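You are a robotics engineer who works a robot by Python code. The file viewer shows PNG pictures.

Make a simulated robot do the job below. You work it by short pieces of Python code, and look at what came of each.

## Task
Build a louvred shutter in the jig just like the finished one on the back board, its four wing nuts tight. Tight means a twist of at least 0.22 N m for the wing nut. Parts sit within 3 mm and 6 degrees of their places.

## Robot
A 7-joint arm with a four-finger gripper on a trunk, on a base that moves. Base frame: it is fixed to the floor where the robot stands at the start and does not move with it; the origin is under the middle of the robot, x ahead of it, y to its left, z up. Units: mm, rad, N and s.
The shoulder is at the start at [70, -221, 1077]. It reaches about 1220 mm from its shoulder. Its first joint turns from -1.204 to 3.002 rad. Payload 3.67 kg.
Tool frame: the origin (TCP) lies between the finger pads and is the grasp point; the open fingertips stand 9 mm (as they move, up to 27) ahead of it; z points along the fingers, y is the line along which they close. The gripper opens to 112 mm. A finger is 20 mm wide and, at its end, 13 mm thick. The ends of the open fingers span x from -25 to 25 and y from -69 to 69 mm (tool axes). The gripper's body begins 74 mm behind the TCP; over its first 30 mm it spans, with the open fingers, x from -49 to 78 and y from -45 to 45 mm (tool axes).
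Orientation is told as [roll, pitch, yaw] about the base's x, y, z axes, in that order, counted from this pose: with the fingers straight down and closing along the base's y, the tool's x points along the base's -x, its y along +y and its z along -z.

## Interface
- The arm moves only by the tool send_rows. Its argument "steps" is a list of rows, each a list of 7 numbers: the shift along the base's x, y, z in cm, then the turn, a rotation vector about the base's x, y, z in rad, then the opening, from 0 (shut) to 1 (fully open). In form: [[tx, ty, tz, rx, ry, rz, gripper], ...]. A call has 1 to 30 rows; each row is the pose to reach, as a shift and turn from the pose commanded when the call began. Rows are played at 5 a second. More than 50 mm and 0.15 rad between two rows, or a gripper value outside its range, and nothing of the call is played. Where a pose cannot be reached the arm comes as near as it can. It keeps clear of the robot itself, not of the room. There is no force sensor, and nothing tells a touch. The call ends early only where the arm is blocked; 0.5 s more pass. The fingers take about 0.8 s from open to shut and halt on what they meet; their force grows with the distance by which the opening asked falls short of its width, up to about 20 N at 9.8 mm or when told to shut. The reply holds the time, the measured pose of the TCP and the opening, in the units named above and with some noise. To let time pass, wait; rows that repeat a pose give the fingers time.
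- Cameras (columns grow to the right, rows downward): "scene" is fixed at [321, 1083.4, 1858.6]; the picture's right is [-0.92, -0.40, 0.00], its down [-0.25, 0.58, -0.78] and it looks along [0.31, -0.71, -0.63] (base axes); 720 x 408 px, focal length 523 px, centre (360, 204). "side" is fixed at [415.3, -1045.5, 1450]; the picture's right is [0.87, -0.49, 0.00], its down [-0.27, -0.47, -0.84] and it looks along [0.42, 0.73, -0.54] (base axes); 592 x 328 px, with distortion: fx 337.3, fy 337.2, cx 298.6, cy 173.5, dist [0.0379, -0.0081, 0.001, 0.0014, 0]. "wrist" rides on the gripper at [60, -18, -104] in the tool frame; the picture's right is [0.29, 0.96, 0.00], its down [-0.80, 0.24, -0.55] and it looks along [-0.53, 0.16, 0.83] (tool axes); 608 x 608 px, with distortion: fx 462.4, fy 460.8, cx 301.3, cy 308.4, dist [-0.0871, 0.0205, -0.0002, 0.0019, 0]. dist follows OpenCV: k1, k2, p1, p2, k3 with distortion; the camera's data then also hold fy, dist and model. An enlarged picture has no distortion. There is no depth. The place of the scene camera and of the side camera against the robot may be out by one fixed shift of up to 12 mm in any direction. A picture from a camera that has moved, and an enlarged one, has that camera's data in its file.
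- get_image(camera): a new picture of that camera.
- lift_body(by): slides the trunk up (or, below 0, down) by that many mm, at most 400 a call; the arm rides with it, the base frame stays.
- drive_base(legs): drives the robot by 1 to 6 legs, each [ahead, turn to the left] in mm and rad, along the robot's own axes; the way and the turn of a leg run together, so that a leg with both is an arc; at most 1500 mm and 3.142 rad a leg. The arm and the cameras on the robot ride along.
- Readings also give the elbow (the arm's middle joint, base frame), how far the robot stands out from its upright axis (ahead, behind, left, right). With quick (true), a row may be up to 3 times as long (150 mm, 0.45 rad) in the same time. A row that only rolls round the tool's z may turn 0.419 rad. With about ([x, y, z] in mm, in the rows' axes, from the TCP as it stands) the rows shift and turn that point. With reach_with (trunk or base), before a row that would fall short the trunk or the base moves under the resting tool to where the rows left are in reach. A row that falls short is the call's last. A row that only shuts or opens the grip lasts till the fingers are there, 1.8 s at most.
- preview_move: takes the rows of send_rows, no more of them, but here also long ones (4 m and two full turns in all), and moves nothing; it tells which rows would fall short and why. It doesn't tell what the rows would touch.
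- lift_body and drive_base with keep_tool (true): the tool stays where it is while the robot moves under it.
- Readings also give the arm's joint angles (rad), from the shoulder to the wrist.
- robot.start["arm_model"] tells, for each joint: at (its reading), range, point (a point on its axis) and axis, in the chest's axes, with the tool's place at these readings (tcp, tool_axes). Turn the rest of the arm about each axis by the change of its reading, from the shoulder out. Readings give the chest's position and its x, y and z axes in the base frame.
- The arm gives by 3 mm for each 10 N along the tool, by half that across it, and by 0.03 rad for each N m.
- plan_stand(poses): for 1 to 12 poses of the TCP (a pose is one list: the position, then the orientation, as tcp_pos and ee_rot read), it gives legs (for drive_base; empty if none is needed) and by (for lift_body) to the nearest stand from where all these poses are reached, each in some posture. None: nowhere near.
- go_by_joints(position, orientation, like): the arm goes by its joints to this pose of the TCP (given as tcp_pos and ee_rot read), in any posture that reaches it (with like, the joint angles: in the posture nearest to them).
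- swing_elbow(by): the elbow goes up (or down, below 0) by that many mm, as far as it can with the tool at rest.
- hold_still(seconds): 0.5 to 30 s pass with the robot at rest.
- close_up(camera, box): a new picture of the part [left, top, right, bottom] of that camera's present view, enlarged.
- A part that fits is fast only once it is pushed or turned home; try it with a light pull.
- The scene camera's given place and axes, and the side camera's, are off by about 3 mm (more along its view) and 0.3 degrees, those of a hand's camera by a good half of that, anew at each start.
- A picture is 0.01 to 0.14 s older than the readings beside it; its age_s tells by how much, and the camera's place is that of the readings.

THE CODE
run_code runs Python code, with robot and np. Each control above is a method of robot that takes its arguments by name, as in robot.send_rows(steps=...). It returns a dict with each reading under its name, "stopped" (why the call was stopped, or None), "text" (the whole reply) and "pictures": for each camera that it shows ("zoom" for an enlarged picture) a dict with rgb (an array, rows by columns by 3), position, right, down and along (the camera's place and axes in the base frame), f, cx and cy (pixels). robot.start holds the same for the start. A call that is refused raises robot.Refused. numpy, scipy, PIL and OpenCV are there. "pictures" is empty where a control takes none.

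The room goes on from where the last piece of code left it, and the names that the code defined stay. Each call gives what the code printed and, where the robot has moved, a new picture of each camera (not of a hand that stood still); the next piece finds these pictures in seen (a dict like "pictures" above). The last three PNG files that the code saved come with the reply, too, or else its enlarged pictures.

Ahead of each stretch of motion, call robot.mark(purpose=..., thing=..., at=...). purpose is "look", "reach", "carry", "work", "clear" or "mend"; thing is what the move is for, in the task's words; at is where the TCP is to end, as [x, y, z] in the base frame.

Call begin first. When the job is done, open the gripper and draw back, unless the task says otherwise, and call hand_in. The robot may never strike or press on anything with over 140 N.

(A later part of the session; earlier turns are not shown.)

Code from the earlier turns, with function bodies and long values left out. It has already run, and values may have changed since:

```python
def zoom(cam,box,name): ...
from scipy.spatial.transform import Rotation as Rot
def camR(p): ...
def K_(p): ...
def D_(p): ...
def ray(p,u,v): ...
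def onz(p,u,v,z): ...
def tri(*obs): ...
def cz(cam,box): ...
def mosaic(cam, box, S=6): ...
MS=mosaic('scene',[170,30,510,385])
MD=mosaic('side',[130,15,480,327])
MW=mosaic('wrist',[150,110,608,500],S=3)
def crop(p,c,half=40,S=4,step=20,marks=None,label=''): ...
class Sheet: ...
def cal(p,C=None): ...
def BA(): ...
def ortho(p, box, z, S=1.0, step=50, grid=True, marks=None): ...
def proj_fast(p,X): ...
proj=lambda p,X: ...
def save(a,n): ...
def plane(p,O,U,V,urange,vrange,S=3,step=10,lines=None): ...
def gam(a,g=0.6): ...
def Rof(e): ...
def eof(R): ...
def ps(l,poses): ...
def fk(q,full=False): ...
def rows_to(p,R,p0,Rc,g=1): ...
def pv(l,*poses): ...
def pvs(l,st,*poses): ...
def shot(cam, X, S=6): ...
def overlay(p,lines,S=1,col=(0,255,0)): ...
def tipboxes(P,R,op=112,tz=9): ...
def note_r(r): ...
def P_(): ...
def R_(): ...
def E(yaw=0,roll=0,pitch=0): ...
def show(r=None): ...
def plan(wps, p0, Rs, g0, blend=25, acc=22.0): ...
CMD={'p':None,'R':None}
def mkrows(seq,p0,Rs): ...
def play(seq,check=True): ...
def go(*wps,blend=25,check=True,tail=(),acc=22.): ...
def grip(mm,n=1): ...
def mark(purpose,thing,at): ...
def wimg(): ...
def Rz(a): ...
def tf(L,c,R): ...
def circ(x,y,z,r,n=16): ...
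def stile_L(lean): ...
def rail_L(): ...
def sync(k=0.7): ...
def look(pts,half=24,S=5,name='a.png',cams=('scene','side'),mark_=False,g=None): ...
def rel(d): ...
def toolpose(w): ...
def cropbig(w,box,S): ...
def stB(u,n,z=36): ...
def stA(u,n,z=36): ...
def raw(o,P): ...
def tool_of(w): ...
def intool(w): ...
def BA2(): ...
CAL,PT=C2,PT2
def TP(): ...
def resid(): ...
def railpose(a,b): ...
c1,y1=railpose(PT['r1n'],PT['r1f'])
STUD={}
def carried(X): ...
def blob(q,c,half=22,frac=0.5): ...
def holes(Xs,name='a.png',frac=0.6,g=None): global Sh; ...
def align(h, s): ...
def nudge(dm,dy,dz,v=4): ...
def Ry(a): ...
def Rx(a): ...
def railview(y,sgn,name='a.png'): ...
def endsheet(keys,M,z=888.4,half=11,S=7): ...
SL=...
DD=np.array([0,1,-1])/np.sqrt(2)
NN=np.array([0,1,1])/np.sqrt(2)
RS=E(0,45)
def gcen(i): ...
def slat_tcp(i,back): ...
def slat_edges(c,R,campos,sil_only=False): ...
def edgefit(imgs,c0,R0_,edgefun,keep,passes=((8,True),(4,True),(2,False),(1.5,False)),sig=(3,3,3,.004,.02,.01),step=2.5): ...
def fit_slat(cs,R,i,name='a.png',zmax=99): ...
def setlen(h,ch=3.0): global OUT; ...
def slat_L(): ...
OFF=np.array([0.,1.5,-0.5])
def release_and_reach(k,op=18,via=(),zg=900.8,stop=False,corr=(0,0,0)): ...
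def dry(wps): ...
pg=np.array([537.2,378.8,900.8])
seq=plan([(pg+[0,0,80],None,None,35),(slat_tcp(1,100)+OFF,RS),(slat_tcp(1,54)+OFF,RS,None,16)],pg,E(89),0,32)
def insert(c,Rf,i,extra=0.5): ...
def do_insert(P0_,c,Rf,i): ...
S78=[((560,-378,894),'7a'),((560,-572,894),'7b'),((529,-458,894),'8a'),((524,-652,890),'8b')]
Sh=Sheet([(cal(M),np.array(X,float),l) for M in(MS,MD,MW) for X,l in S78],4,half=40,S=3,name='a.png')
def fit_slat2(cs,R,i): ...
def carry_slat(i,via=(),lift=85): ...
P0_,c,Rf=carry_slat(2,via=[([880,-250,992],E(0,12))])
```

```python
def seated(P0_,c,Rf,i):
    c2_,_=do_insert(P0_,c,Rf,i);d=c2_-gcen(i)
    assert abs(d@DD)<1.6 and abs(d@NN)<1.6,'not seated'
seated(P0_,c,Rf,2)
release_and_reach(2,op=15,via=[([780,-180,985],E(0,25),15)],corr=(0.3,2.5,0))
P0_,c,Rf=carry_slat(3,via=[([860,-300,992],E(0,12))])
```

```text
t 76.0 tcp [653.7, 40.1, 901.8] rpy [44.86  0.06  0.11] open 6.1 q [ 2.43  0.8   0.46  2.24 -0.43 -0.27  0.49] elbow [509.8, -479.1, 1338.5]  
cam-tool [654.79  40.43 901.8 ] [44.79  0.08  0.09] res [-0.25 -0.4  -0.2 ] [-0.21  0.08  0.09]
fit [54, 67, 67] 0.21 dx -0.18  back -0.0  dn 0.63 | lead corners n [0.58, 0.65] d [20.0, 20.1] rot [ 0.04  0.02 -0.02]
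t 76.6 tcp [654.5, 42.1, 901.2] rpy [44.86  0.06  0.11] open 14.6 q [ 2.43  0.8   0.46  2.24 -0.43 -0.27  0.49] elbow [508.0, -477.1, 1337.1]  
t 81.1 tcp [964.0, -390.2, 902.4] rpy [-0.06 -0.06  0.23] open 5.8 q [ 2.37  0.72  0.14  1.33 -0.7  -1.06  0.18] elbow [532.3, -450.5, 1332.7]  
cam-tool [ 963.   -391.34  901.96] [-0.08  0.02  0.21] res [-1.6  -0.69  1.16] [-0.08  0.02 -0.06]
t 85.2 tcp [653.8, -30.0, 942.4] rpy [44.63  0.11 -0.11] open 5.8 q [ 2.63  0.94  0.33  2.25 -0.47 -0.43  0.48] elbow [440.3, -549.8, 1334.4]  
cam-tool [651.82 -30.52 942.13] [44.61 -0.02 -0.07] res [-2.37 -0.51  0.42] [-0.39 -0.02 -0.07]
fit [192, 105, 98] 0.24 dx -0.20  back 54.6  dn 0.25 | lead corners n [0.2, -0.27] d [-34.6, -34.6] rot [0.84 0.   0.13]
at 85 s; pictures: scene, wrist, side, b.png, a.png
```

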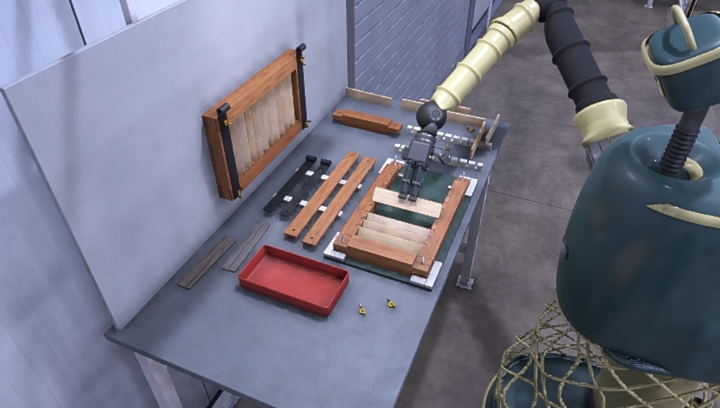

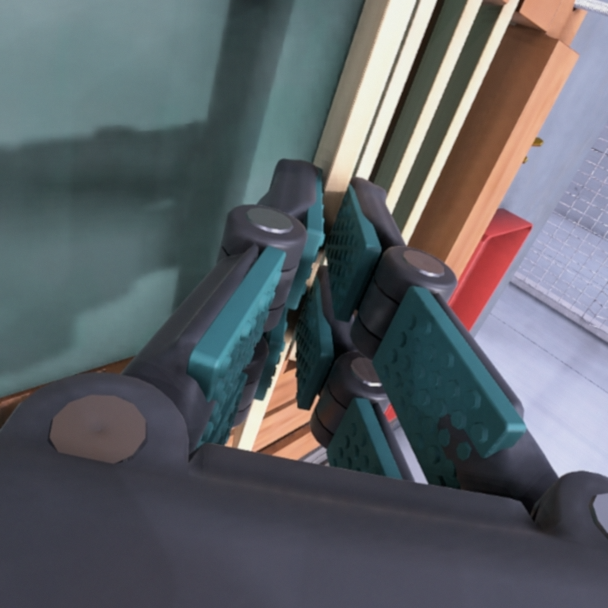

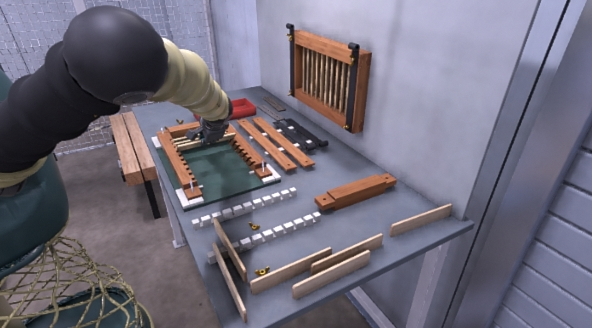

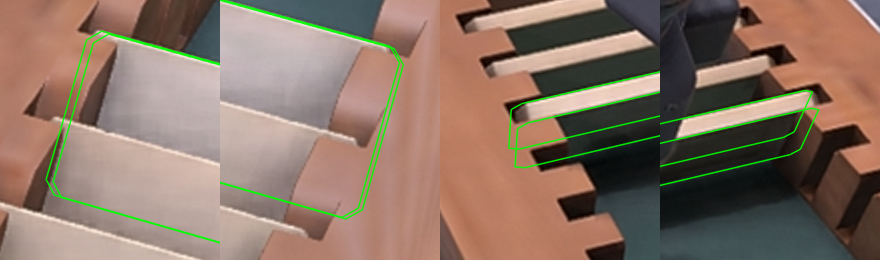

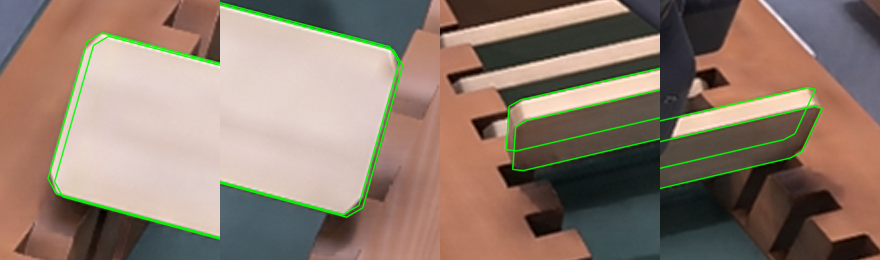

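```python
OFF=np.array([0.7,1.2,-0.5])
seated(P0_,c,Rf,3)
release_and_reach(3,op=18,via=[([780,-260,985],E(0,25),18)],corr=(0.3,0.8,0))
P0_,c,Rf=carry_slat(4,via=[([860,-420,995],E(0,15))])
```

```text
t 86.7 tcp [652.8, 6.8, 903.7] rpy [45.66  0.11  0.34] open 5.8 q [ 2.47  0.89  0.41  2.25 -0.46 -0.32  0.45] elbow [483.5, -518.0, 1324.0]  
cam-tool [653.45   6.73 903.8 ] [45.73 -0.01  0.31] res [-0.94 -1.57  1.71] [0.06 0.07 0.23]
fit [54, 65, 61] 0.08 dx -0.02  back 0.4  dn -0.22 | lead corners n [-0.82, -0.25] d [19.3, 19.9] rot [ 0.89  0.16 -0.16]
t 87.2 tcp [653.1, 6.3, 903.2] rpy [45.72  0.11  0.34] open 14.7 q [ 2.47  0.89  0.41  2.25 -0.46 -0.32  0.45] elbow [484.6, -514.4, 1319.5]  
t 92.5 tcp [1027.6, -619.0, 901.2] rpy [-0.17  0.17 -3.55] open 6.0 q [ 2.05  0.81  0.21  0.67 -0.56 -1.32 -0.21] elbow [577.6, -469.7, 1213.0]  
cam-tool [1027.96 -618.36  900.38] [-0.08  0.09 -3.7 ] res [ 1.36 -1.36 -0.42] [-0.08  0.1   0.16]
t 97.3 tcp [654.7, -61.7, 941.7] rpy [44.86  0.17  0.17] open 6.0 q [ 2.67  1.04  0.31  2.25 -0.57 -0.52  0.53] elbow [419.0, -580.0, 1299.9]  
cam-tool [653.5  -63.62 941.49] [44.91  0.17  0.22] res [-1.32 -1.31 -0.22] [-0.09  0.17  0.22]
fit [194, 100, 92] 0.29 dx -1.72  back 56.7  dn 0.57 | lead corners n [0.63, 0.76] d [-36.9, -36.5] rot [-0.35  0.09 -0.04]
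at 97 s; pictures: scene, wrist, side, b.png, a.png
```

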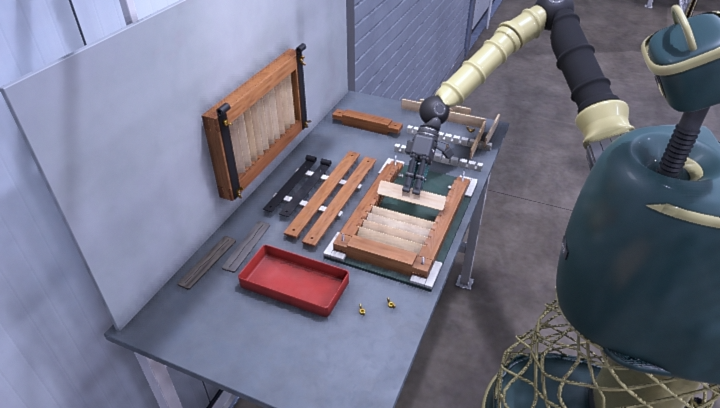

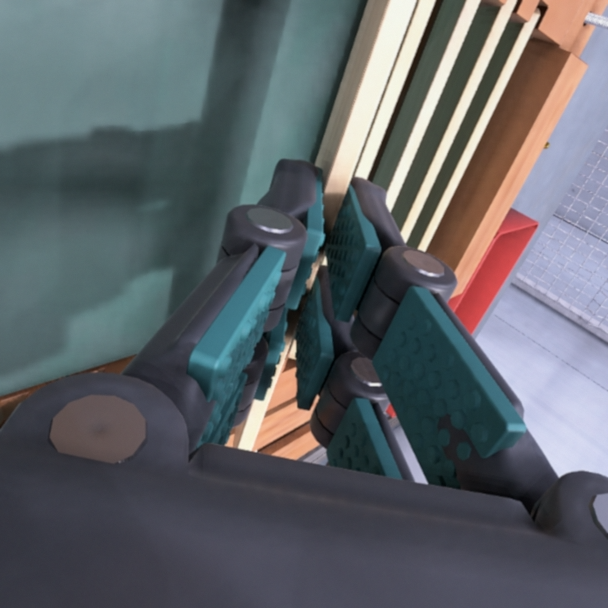

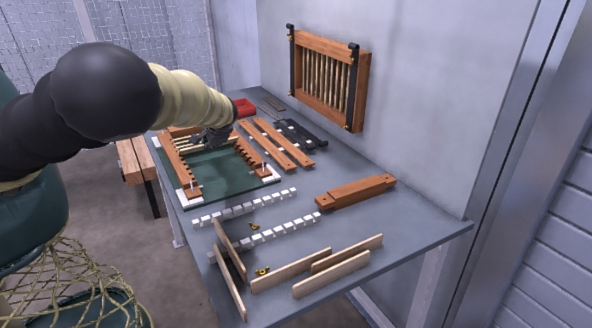

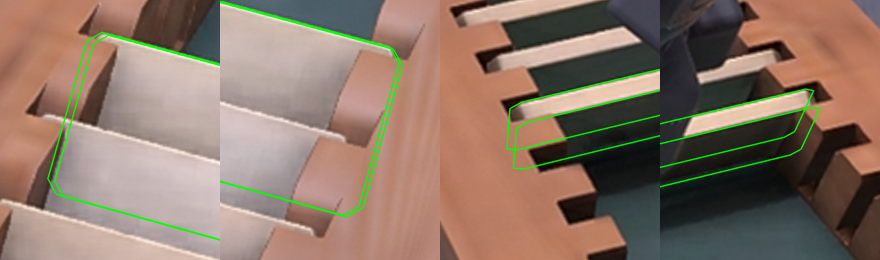

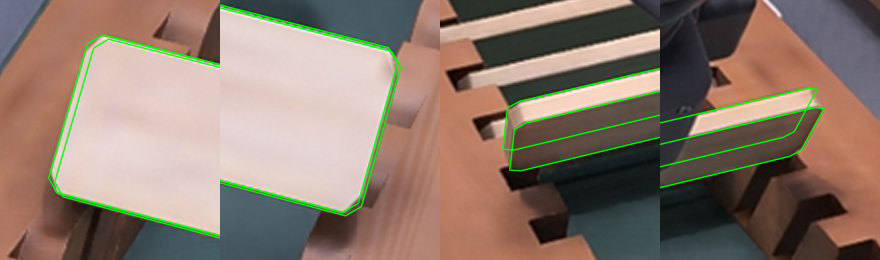

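```python
def insert(c,Rf,i,extra=0.5):
    g=gcen(i);back=-(c-g)@DD;lat=-( (c-g)+back*DD)
    rv=Rot.from_matrix(RS@Rf.T).as_rotvec();rv[0]=0;rv=rv*np.clip(1-0.004/max(np.linalg.norm(rv),1e-6),0,1)
    Rn=Rot.from_rotvec(rv).as_matrix()@CMD['R'];lat=lat-np.cross(rv,CMD['R']@[0,0,32.4])-0.2*NN
    p=CMD['p'].copy()
    go((p+lat+DD*max(1,back-49),Rn,None,8),(p+lat+DD*(back-36),None,None,8),(p+lat+DD*(back+extra),None,None,14),blend=2)
    P,R=resid();return P,R
seated(P0_,c,Rf,4)
release_and_reach(6,op=16,via=[([655,-260,985],E(0,28),16)],corr=(-0.5,1.0,0))
P0_,c,Rf=carry_slat(5,via=[([656,-420,995],E(0,15))])
```

```text
t 98.8 tcp [656.5, -23.4, 902.5] rpy [45.15  0.06  0.23] open 6.0 q [ 2.5   0.97  0.39  2.25 -0.58 -0.39  0.53] elbow [465.7, -547.1, 1299.5]  
cam-tool [655.4  -24.97 901.03] [45.1   0.21  0.25] res [-1.14 -2.57  0.32] [0.1  0.21 0.25]
fit [53, 61, 61] 0.19 dx -0.26  back 0.5  dn -0.02 | lead corners n [-0.01, 0.18] d [19.4, 19.6] rot [-0.29  0.07 -0.06]
t 99.6 tcp [656.8, -23.0, 901.8] rpy [44.69  0.    0.17] open 14.6 q [ 2.5   0.96  0.39  2.25 -0.58 -0.39  0.53] elbow [465.7, -543.3, 1305.7]  
t 105.6 tcp [656.9, -598.5, 901.8] rpy [-0.17  0.23  0.06] open 6.1 q [ 2.33  1.86  1.1   1.91 -1.69 -1.89  0.32] elbow [209.5, -701.9, 985.7]  
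cam-tool [ 656.   -598.52  902.4 ] [-0.25  0.22  0.02] res [-1.7   0.18  1.6 ] [-0.25  0.22  0.08]
t 110.3 tcp [652.9, -96.3, 940.4] rpy [44.81  0.    0.17] open 6.1 q [ 2.19  1.39  0.95  2.25 -1.02 -0.84  0.87] elbow [394.5, -655.3, 1133.6]  
cam-tool [652.75 -96.24 941.31] [44.72  0.06  0.19] res [-2.   -1.93 -0.39] [-0.28  0.06  0.19]
fit [195, 33, 61] 0.48 dx 0.93  back 54.3  dn 0.67 | lead corners n [2.81, -1.48] d [-34.1, -34.5] rot [ 0.03 -0.11  1.23]
at 110 s; pictures: scene, wrist, side, b.png, a.png
```

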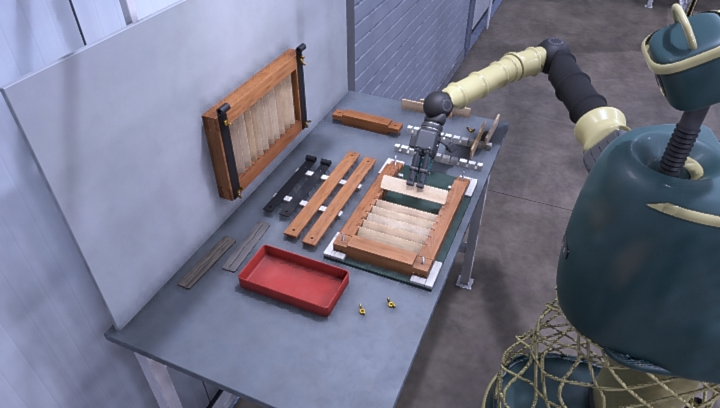

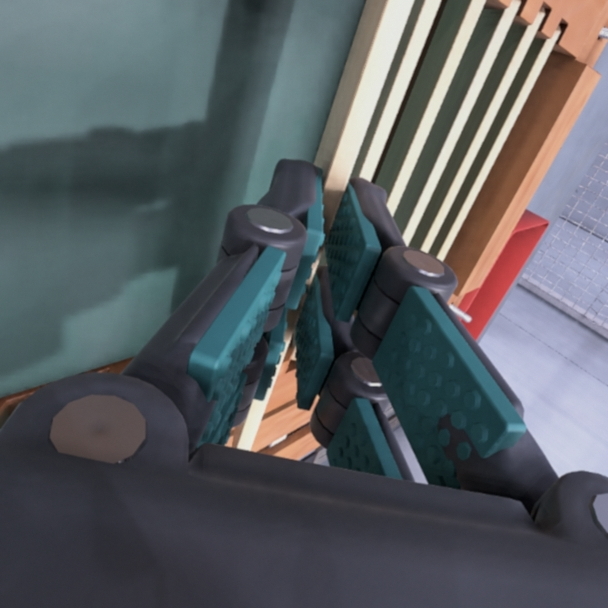

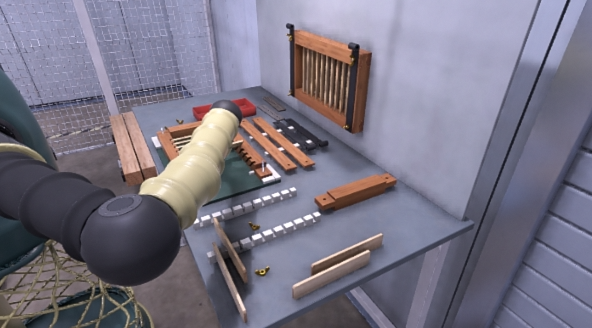

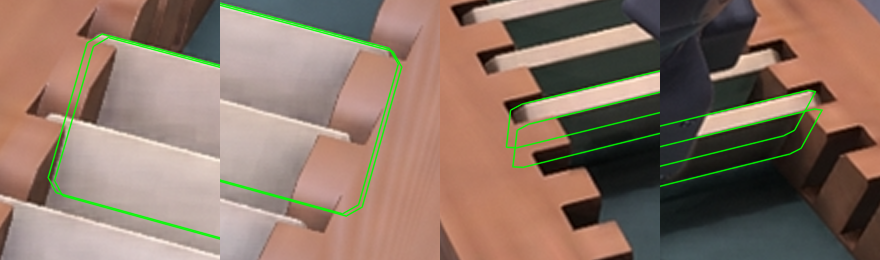

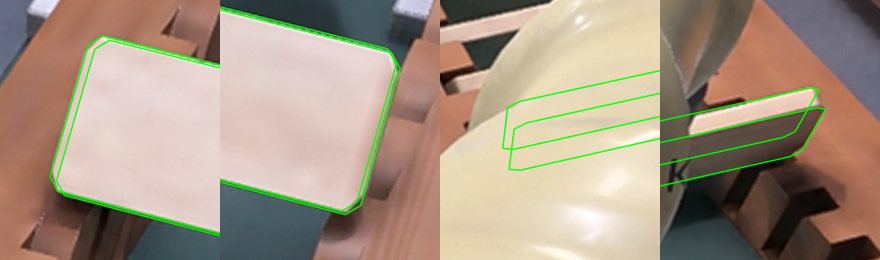

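```python
USE={'near':False,'far':True}
def fit_slat(cs,R,i,name='a.png',zmax=99):
    imgs=[cal(shot('scene',cs))]+[cal(shot('side',cs+[dx,0,0])) for dx in(-70,70)]
    def keep(X,q):
        if X[2]>zmax: return False
        if q['cam']=='scene': return abs(X[0])>32
        return (X[0]>65 and USE['near']) or (X[0]<-75 and USE['far'])
    c,Rf,n,e=edgefit(imgs,cs,R,slat_edges,keep,sig=(3,1.0,4,.001,.02,.0005))
    g=gcen(i);ends=[c+Rf@[sx*100,0,20] for sx in(1,-1)]
    print('fit',n,round(e,2),'dx %.2f  back %.1f  dn %.2f'%((c-g)[0],-(c-g)@DD,(c-g)@NN),'(arm says dn %.2f)'%((cs-g)@NN),'| lead corners n',[round(float((p-g)@NN),2) for p in ends],'d',[round(float((p-g)@DD),1) for p in ends])
    Ls=tf(slat_L(),c,Rf);items=[]
    for q,sx in((imgs[0],-1),(imgs[0],1),(imgs[1],1),(imgs[2],-1)):
        q2=dict(q);q2.pop('cam');big=overlay(q2,Ls,S=2);u,v=(proj(q,c+Rf@[sx*88,0,2])[0]*2).astype(int)
        big=np.pad(big,((130,130),(130,130),(0,0)));items.append(big[v:v+260,u+20:u+240])
    save(np.hstack(items),name)
    return c,Rf
P,R=TP();c,Rf=fit_slat(P+R@[0,0,32.4],R,5)
```

```text
fit [194, 10, 40] 0.27 dx 1.09  back 54.5  dn -1.27 (arm says dn -1.31) | lead corners n [-1.53, -1.2] d [-34.6, -34.5]
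at 110 s; pictures: a.png
```

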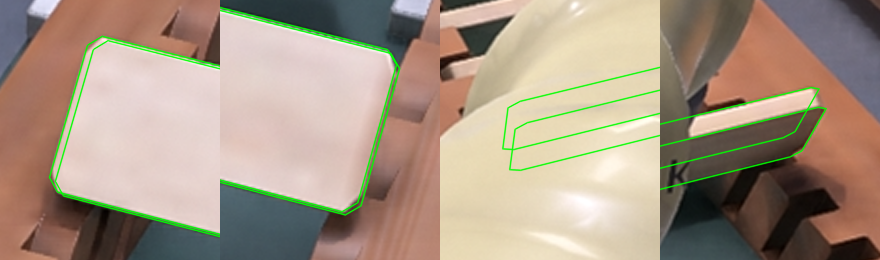

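```python
seated(P0_,c,Rf,5)
def release_and_reach(k,op=18,via=(),zg=900.8,corr=(0,0,0),swing=0,R=None):
    x,y,yw=SL[k][:3];x+=corr[0];y+=corr[1];R=E(yw) if R is None else R
    mark('clear','slat',CMD['p']-DD*45);grip(15)
    out=[(CMD['p']-DD*55,None,15,30)]
    if swing:
        go(*out);out=[];note_r(robot.swing_elbow(by=swing));show();resid()
    mark('reach','slat',[x,y,zg])
    wps=out+list(via)+[([x,y,zg+62],R,op),([x,y,zg],R,op,22)]
    go(*wps,blend=28,tail=[0])
    return resid()
release_and_reach(4,op=15,via=[([720,-330,985],E(0,22),15)],corr=(0.8,2.0,0),swing=220)
USE['near']=False
P0_,c,Rf=carry_slat(6,via=[([730,-420,995],E(0,18))])
```

```text
t 112.0 tcp [652.9, -56.3, 904.9] rpy [44.92  0.17  0.17] open 6.1 q [ 2.13  1.29  0.9   2.25 -1.07 -0.69  0.91] elbow [430.1, -627.8, 1149.6]  
cam-tool [653.07 -58.63 904.18] [44.9   0.07  0.31] res [-0.59 -4.    0.64] [-0.1   0.07  0.31]
fit [53, 15, 22] 0.01 dx -1.67  back -0.1  dn 0.26 (arm says dn -0.93) | lead corners n [-0.01, 0.33] d [20.0, 20.1]
t 112.5 tcp [653.0, -56.0, 902.2] rpy [44.92  0.11  0.11] open 15.0 q [ 2.13  1.29  0.9   2.25 -1.07 -0.69  0.91] elbow [434.5, -631.3, 1151.6]  
t 113.7 tcp [654.5, -93.4, 943.4] rpy [44.92  0.11  0.11] open 15.0 q [ 2.21  1.38  0.93  2.24 -1.01 -0.83  0.87] elbow [394.0, -652.0, 1135.7]  
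t 116.3 tcp [653.7, -94.4, 944.0] rpy [44.92  0.11  0.11] open 15.0 q [ 2.8   0.93  0.08  2.24 -0.24 -0.51  0.17] elbow [397.1, -559.2, 1357.2]  
cam-tool [653.29 -94.8  942.79] [44.92 -0.01  0.22] res [-0.37 -1.28  0.36] [-0.08 -0.01  0.22]
t 120.7 tcp [789.7, -622.4, 900.3] rpy [0.11 0.11 0.11] open 5.8 q [ 2.68  0.67 -0.57  1.55 -0.31 -0.85 -0.38] elbow [441.4, -472.6, 1416.5]  
cam-tool [ 789.63 -623.03  901.65] [-0.01  0.24  0.08] res [-0.37 -2.23  0.85] [-0.01  0.24 -0.04]
t 124.9 tcp [654.4, -127.5, 942.7] rpy [44.92  0.17  0.23] open 5.8 q [ 2.83  0.64 -0.17  2.23  0.44 -0.6  -0.51] elbow [391.3, -458.3, 1461.1]  
cam-tool [ 653.76 -127.6   941.81] [44.88  0.1   0.16] res [-0.92 -1.29  0.11] [-0.12  0.1   0.16]
fit [195, 8, 40] 0.25 dx 0.32  back 56.9  dn -0.21 (arm says dn -0.41) | lead corners n [-0.32, -0.2] d [-37.1, -36.8]
at 125 s; pictures: scene, wrist, side, b.png, a.png
```

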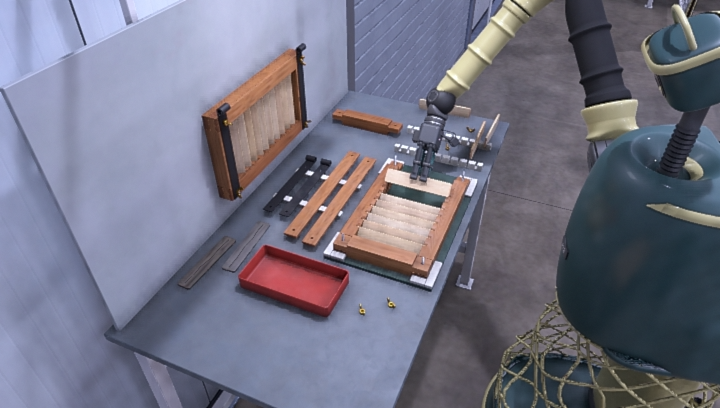

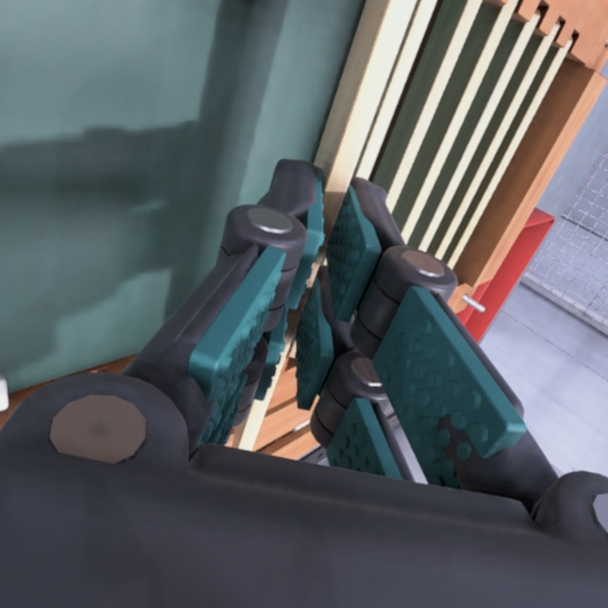

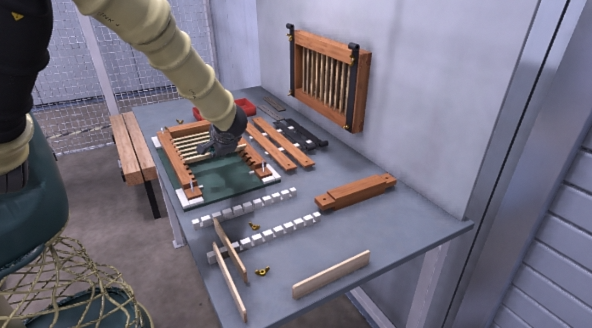

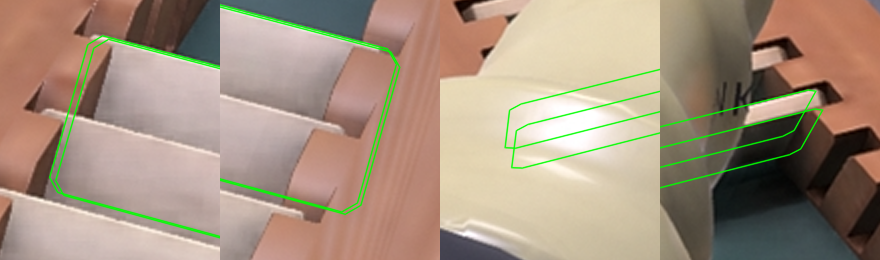

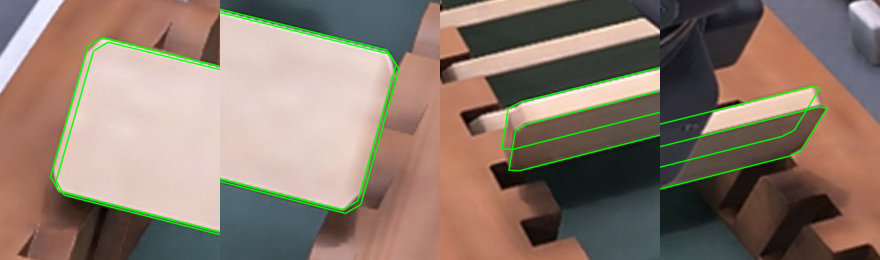

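```python
USE['near']=True
seated(P0_,c,Rf,6)
release_and_reach(5,op=18,via=[([690,-350,985],E(0,22),18)],corr=(0.5,1.2,0))
P0_,c,Rf=carry_slat(7,via=[([695,-440,995],E(0,18))])
```

```text
t 126.5 tcp [653.3, -86.7, 902.0] rpy [45.21  0.17  0.34] open 5.8 q [ 2.71  0.67 -0.05  2.24  0.47 -0.47 -0.53] elbow [437.0, -458.8, 1430.8]  
cam-tool [654.26 -88.27 902.1 ] [45.18  0.27  0.17] res [-0.1  -2.59  1.  ] [0.18 0.27 0.17]
fit [57, 42, 39] 0.05 dx 0.01  back 0.3  dn -0.12 (arm says dn -0.48) | lead corners n [-0.24, -0.1] d [19.6, 19.8]
t 127.3 tcp [653.6, -86.3, 902.1] rpy [44.63  0.06  0.34] open 14.8 q [ 2.71  0.67 -0.05  2.25  0.47 -0.47 -0.53] elbow [435.0, -452.6, 1433.0]  
t 132.0 tcp [729.4, -652.3, 900.0] rpy [0.   0.   0.57] open 6.1 q [ 2.65  0.55 -0.79  1.65  0.02 -0.77 -0.7 ] elbow [450.4, -420.4, 1445.0]  
cam-tool [ 729.56 -651.1   899.67] [-0.02 -0.07  0.52] res [ 1.46 -1.6  -1.13] [-0.02 -0.07  0.07]
t 136.2 tcp [654.8, -158.9, 942.9] rpy [44.92  0.23  0.11] open 6.1 q [ 2.8   0.45 -0.33  2.22  0.73 -0.76 -0.82] elbow [400.0, -376.0, 1500.3]  
cam-tool [ 654.41 -159.5   940.89] [44.81  0.32  0.04] res [-0.2  -1.19 -0.82] [-0.19  0.32  0.04]
fit [193, 72, 60] 0.25 dx -0.76  back 56.6  dn 0.03 (arm says dn -1.04) | lead corners n [0.41, -0.23] d [-37.1, -36.0]
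at 136 s; pictures: scene, wrist, side, b.png, a.png
```

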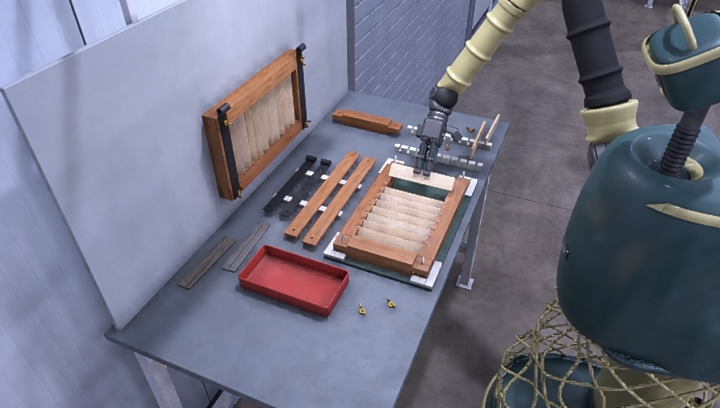

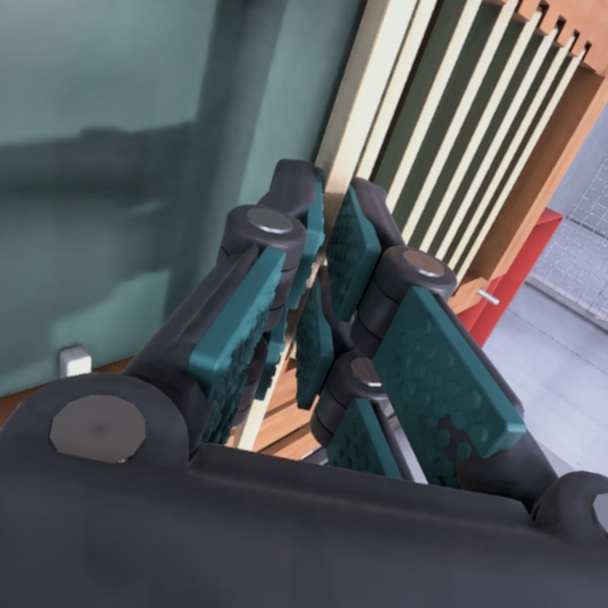

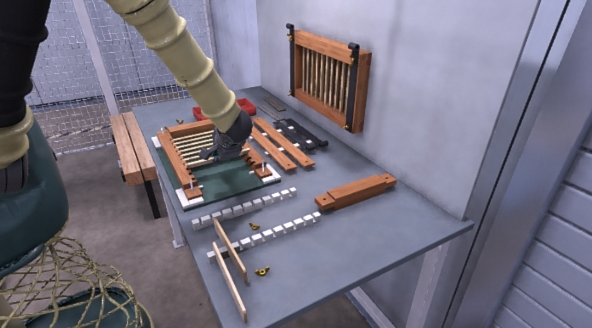

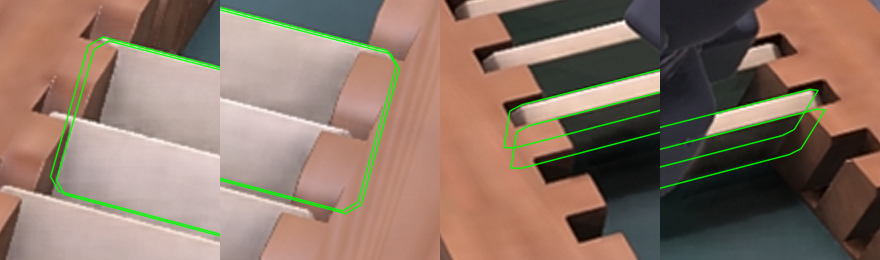

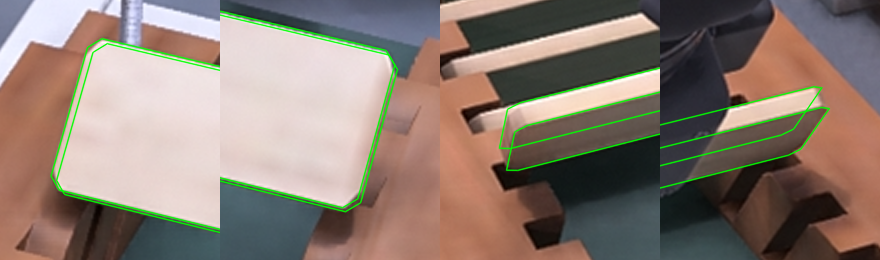

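```python
def slerp(Ra,Rb,t): return Rot.from_rotvec(t*Rot.from_matrix(Rb@Ra.T).as_rotvec()).as_matrix()@Ra
seated(P0_,c,Rf,7)
R8=Rx(2.58)@E(88.7-180)
release_and_reach(8,op=16,via=[([600,-380,990],slerp(RS,R8,0.5),16)],corr=(-0.3,0.3,0),zg=905.3,R=R8)
P0_,c,Rf=carry_slat(8,via=[([610,-400,1008],slerp(R8,RS,0.6))],lift=90)
```

```text
t 137.7 tcp [654.3, -119.0, 902.2] rpy [45.15 -0.17  0.23] open 6.1 q [ 2.71  0.49 -0.22  2.24  0.81 -0.65 -0.89] elbow [440.2, -380.6, 1477.1]  
cam-tool [ 655.27 -120.57  902.45] [45.22 -0.12  0.04] res [-0.03 -2.45  1.25] [0.22 0.01 0.08]
fit [59, 35, 38] 0.18 dx -0.34  back 0.5  dn -0.12 (arm says dn 0.37) | lead corners n [-0.11, -0.01] d [19.4, 19.5]
t 138.3 tcp [654.6, -120.2, 901.0] rpy [44.81 -0.34  0.11] open 14.9 q [ 2.7   0.48 -0.22  2.24  0.81 -0.64 -0.89] elbow [437.6, -377.7, 1476.5]  
t 143.2 tcp [525.8, -558.0, 905.2] rpy [ -0.06   2.58 -91.33] open 5.9 q [ 2.41  0.14 -1.2   2.18  0.96 -0.84 -0.05] elbow [523.1, -206.7, 1447.2]  
cam-tool [ 525.74 -556.91  905.62] [  0.02   2.62 -91.28] res [-0.5  -0.28  0.32] [ 0.04 -0.08  0.02]
t 147.8 tcp [654.5, -191.2, 941.8] rpy [44.75 -0.06  0.  ] open 5.9 q [ 2.67  0.18 -0.54  2.2   1.01 -1.06 -1.11] elbow [435.3, -237.2, 1513.3]  
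cam-tool [ 654.23 -192.15  942.33] [44.77  0.11  0.03] res [-0.31 -1.84  0.62] [-0.23  0.11  0.03]
fit [194, 55, 51] 0.43 dx -1.22  back 55.9  dn 0.14 (arm says dn -0.50) | lead corners n [0.12, 0.04] d [-36.0, -35.8]
at 148 s; pictures: scene, wrist, side, b.png, a.png
```

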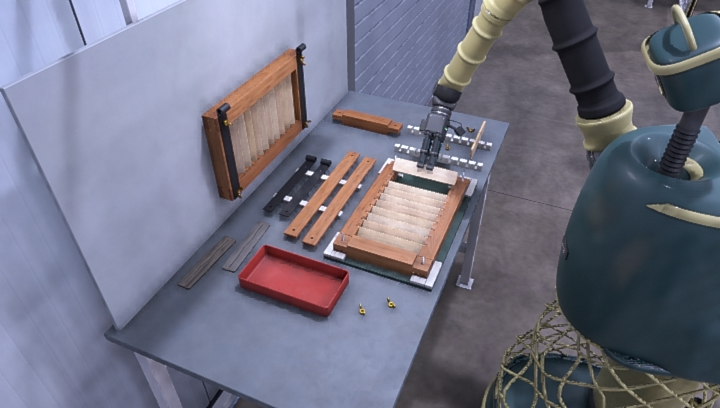

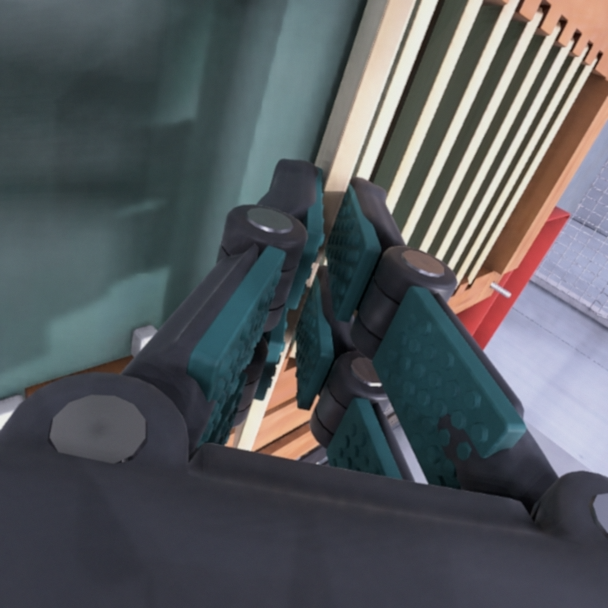

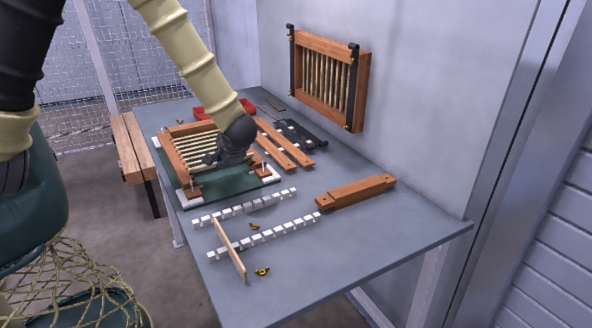

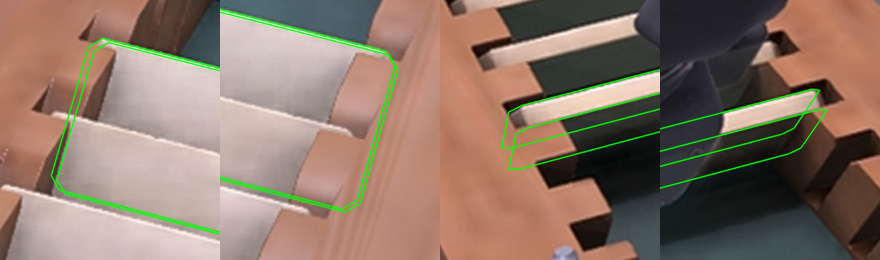

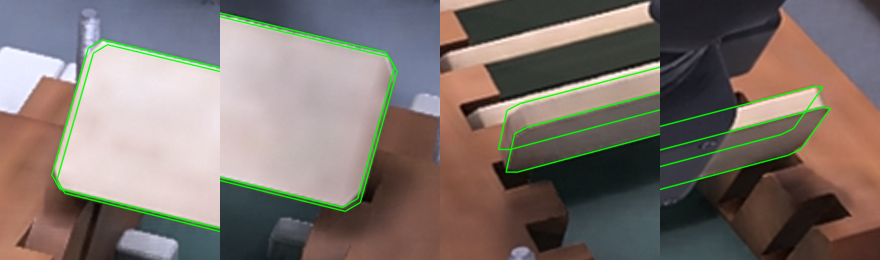

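```python
seated(P0_,c,Rf,8)
x,y,yw,zt,tl=SL[7];R7=E(yw-180)
c7=np.array([x,y,zt-20])
im=[cal(shot('scene',c7)),cal(shot('side',c7,S=4))]
c7f,R7f,n,e=edgefit(im,c7,R7,slat_edges,lambda X,q:X[2]<0,sig=(2,2,2,.01,.02,.01))
print('slat 7 now',c7f-c7,np.degrees(eof(R7f)),n,e)
assert np.linalg.norm(c7f-c7)<2
release_and_reach(7,op=18,via=[([610,-350,995],slerp(RS,R7,0.5),18)],corr=(0.3,0.3,0),zg=908.7,R=R7)
P0_,c,Rf=carry_slat(9,via=[([615,-390,1010],slerp(R7,RS,0.6))],lift=90)
```

```text
t 149.3 tcp [654.8, -150.6, 902.6] rpy [44.92  0.06  0.06] open 5.9 q [ 2.6   0.19 -0.44  2.22  1.1  -0.98 -1.17] elbow [467.2, -234.3, 1495.4]  
cam-tool [ 656.62 -153.54  901.48] [44.84 -0.02  0.07] res [ 0.86 -2.85 -0.12] [-0.16 -0.02  0.07]
fit [53, 36, 36] 0.23 dx -0.60  back 0.2  dn 0.19 (arm says dn -1.44) | lead corners n [0.02, 0.23] d [19.7, 19.9]
slat 7 now [-0.17  0.06 -0.21] [ -0.26   0.03 -89.37] [172, 173] 0.22174900574821163
t 150.2 tcp [656.0, -150.0, 902.6] rpy [44.92  0.06  0.06] open 14.7 q [ 2.6   0.19 -0.44  2.22  1.1  -0.97 -1.17] elbow [466.6, -234.0, 1496.1]  
t 154.8 tcp [558.0, -475.3, 908.5] rpy [ -0.23   0.23 -89.27] open 6.3 q [ 2.33 -0.07 -1.14  2.26  1.08 -0.88 -0.03] elbow [532.1, -96.1, 1426.4]  
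cam-tool [ 558.02 -473.65  907.57] [ -0.25   0.25 -89.34] res [-0.17  0.19 -1.13] [0.24 0.25 0.06]
t 159.4 tcp [655.2, -223.8, 941.9] rpy [44.81  0.17  0.23] open 6.3 q [ 2.69  0.25 -0.57  2.17  0.92 -1.05 -1.09] elbow [434.7, -273.2, 1511.5]  
cam-tool [ 652.21 -225.37  940.91] [44.84  0.14  0.23] res [-2.26 -3.07 -0.8 ] [-0.16  0.14  0.23]
fit [193, 64, 57] 0.47 dx -1.32  back 57.7  dn -1.62 (arm says dn -2.33) | lead corners n [-1.68, -1.43] d [-38.0, -37.5]
at 159 s; pictures: scene, wrist, side, b.png, a.png
```

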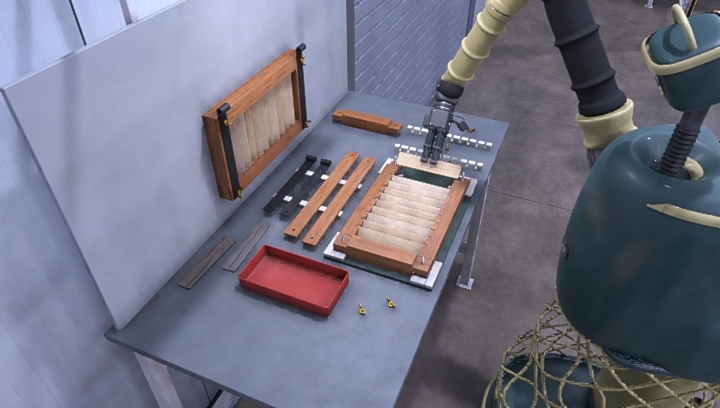

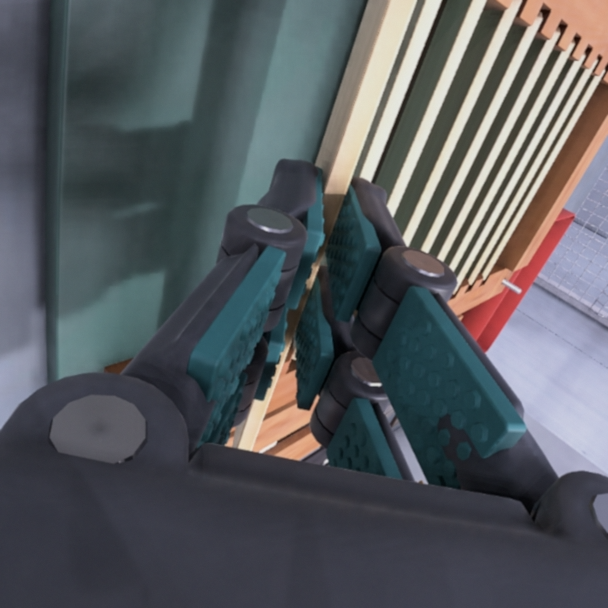

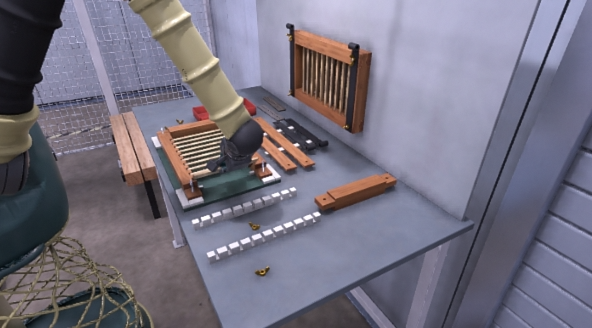

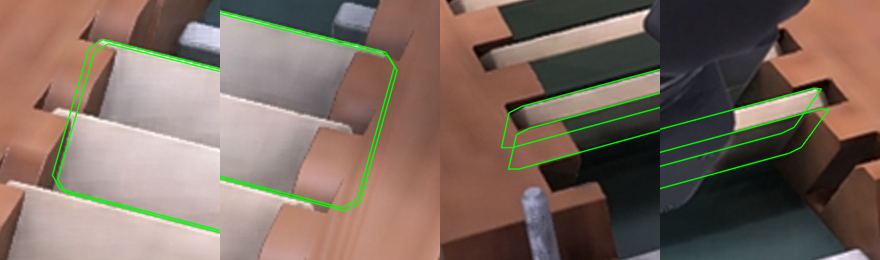

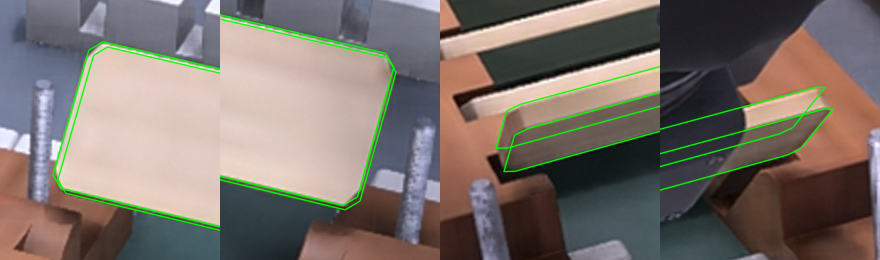

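```python
seated(P0_,c,Rf,9)
mark('clear','slat',CMD['p']-DD*45);grip(15)
mark('reach','second rail',[c1[0],c1[1],894])
go((CMD['p']-DD*55,None,15,30),([800,-350,985],E(0,20),45),([c1[0],c1[1]+1,975],E(y1),58),([c1[0],c1[1]+1,935],E(y1),58,25),blend=28)
P,R=resid()
Sh=look([(k,STUD[k]) for k in('n-','n+','f-','f+')],mark_=True,name='b.png')
ShStud=Sh
H=holes([PT['r1n'],PT['r1f']]);print(PT['r1n'],PT['r1f'])
```

```text
t 161.1 tcp [656.1, -181.6, 903.9] rpy [44.86  0.11  0.29] open 6.3 q [ 2.62  0.26 -0.47  2.2   1.01 -0.96 -1.14] elbow [459.8, -270.1, 1491.1]  
cam-tool [ 654.01 -183.74  900.31] [44.9   0.24  0.29] res [-1.78 -3.63 -1.22] [-0.1   0.24  0.29]
fit [54, 37, 36] 0.23 dx 0.36  back 0.3  dn 0.23 (arm says dn -0.89) | lead corners n [0.18, 0.43] d [19.6, 19.9]
t 161.8 tcp [654.8, -182.0, 900.2] rpy [44.98  0.11  0.29] open 14.7 q [ 2.62  0.26 -0.47  2.2   1.01 -0.96 -1.15] elbow [462.1, -273.8, 1494.6]  
t 165.0 tcp [955.2, -439.6, 934.4] rpy [-0.06  0.11 -0.86] open 58.4 q [ 2.18  0.13 -0.81  1.31  0.65 -1.1  -0.68] elbow [603.9, -171.4, 1349.1]  
cam-tool [ 956.64 -440.63  935.86] [-0.21  0.08 -0.94] res [ 0.53 -2.44  0.86] [-0.2   0.08  0.07]
hole [ 845.94 -437.29  884.23] [0.0, 0.0]  scene only [ 845.91 -437.15  884.33] side only [ 845.84 -437.41  884.33]
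hole [1066.15 -440.95  884.08] [0.1, 0.1]  scene only [1066.11 -440.73  884.3 ] side only [1065.74 -441.25  884.3 ]
[ 845.98 -437.27  884.33] [1066.23 -441.12  884.3 ]
at 165 s; pictures: scene, wrist, side, b.png, a.png
```

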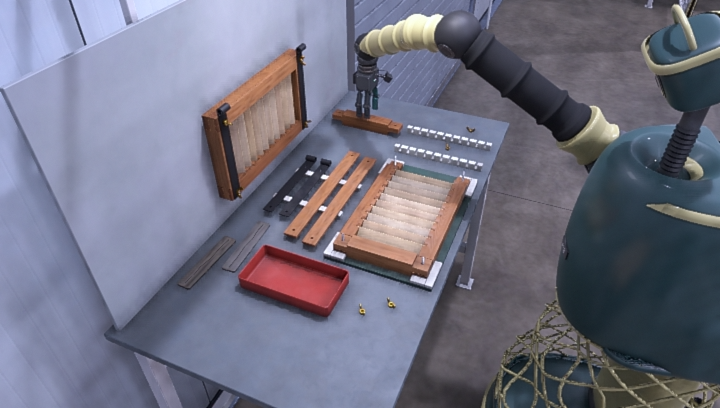

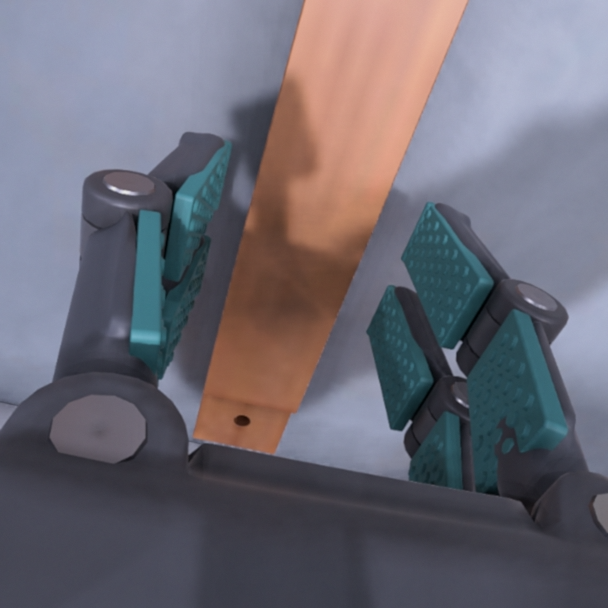

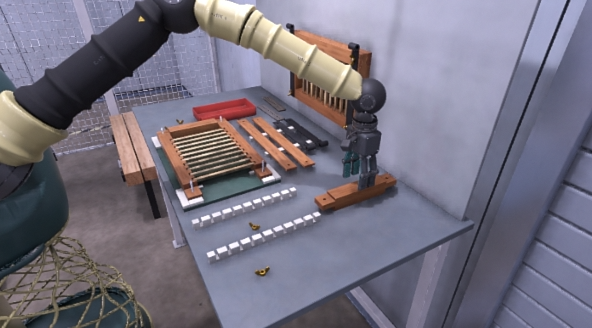

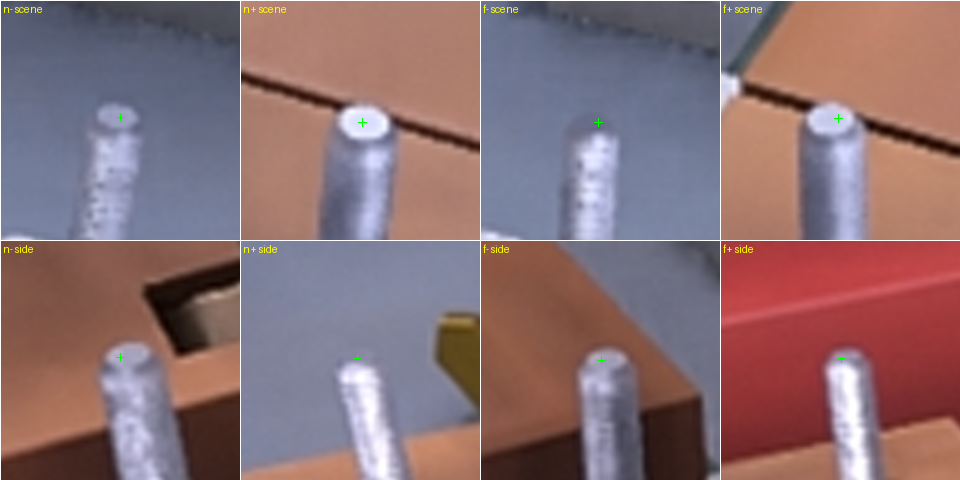

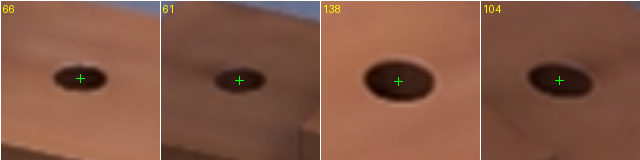

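```python
for k,cs_,cd in(('n-',(117,116),(127,355)),('n+',(364,122),(357,359)),('f-',(594,120),(606,358)),('f+',(831,119),(847,357))):
    STUD[k],e=tri(ShStud(*cs_),ShStud(*cd));print(k,STUD[k],e)
go(([c1[0],c1[1]+1.5,902],E(y1),53,25),tail=[0])
Pg,Rg=resid()
tgt=(STUD['n-']+STUD['f-'])/2
mark('carry','second rail',[tgt[0],tgt[1],914])
go((rel([0,0,80]),None,None,30),([tgt[0]+1,tgt[1]+1,992],E(0)),([tgt[0]+1,tgt[1]+1,956.5],E(0),None,15),blend=35)
P,R=resid()
def carried(X): return P+R@Rg.T@(np.array(X)-Pg)
H=holes([carried(PT['r1n']),carried(PT['r1f'])]);dm,dy=align([H[0][0],H[1][0]],[STUD['n-'],STUD['f-']])
```

```text
n- [ 544.16 -215.68  917.85] [0.1, 0.1]
n+ [543.84 181.12 917.85] [0.0, 0.0]
f- [ 764.23 -215.5   917.98] [0.0, 0.0]
f+ [764.99 181.34 917.78] [0.0, 0.0]
t 166.5 tcp [956.9, -438.8, 903.2] rpy [-0.06  0.11 -0.86] open 43.2 q [ 2.15  0.14 -0.78  1.32  0.66 -1.06 -0.68] elbow [608.0, -175.8, 1336.1]  
cam-tool [ 955.75 -439.09  902.7 ] [-0.05  0.08 -0.96] res [-0.36 -1.39  0.7 ] [-0.05  0.08  0.04]
t 170.1 tcp [656.5, -214.1, 955.7] rpy [-0.06 -0.06 -0.06] open 43.2 q [ 2.69 -0.24 -0.5   2.23  0.64 -0.71 -0.64] elbow [375.9, -25.9, 1522.4]  
cam-tool [ 654.18 -214.59  957.06] [-0.22 -0.03 -0.09] res [-1.02  0.    0.56] [-0.22 -0.03 -0.09]
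hole [ 546.1  -214.24  938.02] [0.1, 0.1]  scene only [ 545.91 -213.54  938.49] side only [ 546.05 -214.98  938.49]
hole [ 766.32 -214.61  938.43] [0.1, 0.1]  scene only [ 766.2  -214.06  938.87] side only [ 765.92 -215.39  938.87]
errors [-1.93 -1.44] [-2.09 -0.88] shift [ -2.01  -1.16 -20.31] yaw 0.146 dz ends 0.41
at 170 s; pictures: scene, wrist, side, a.png
```

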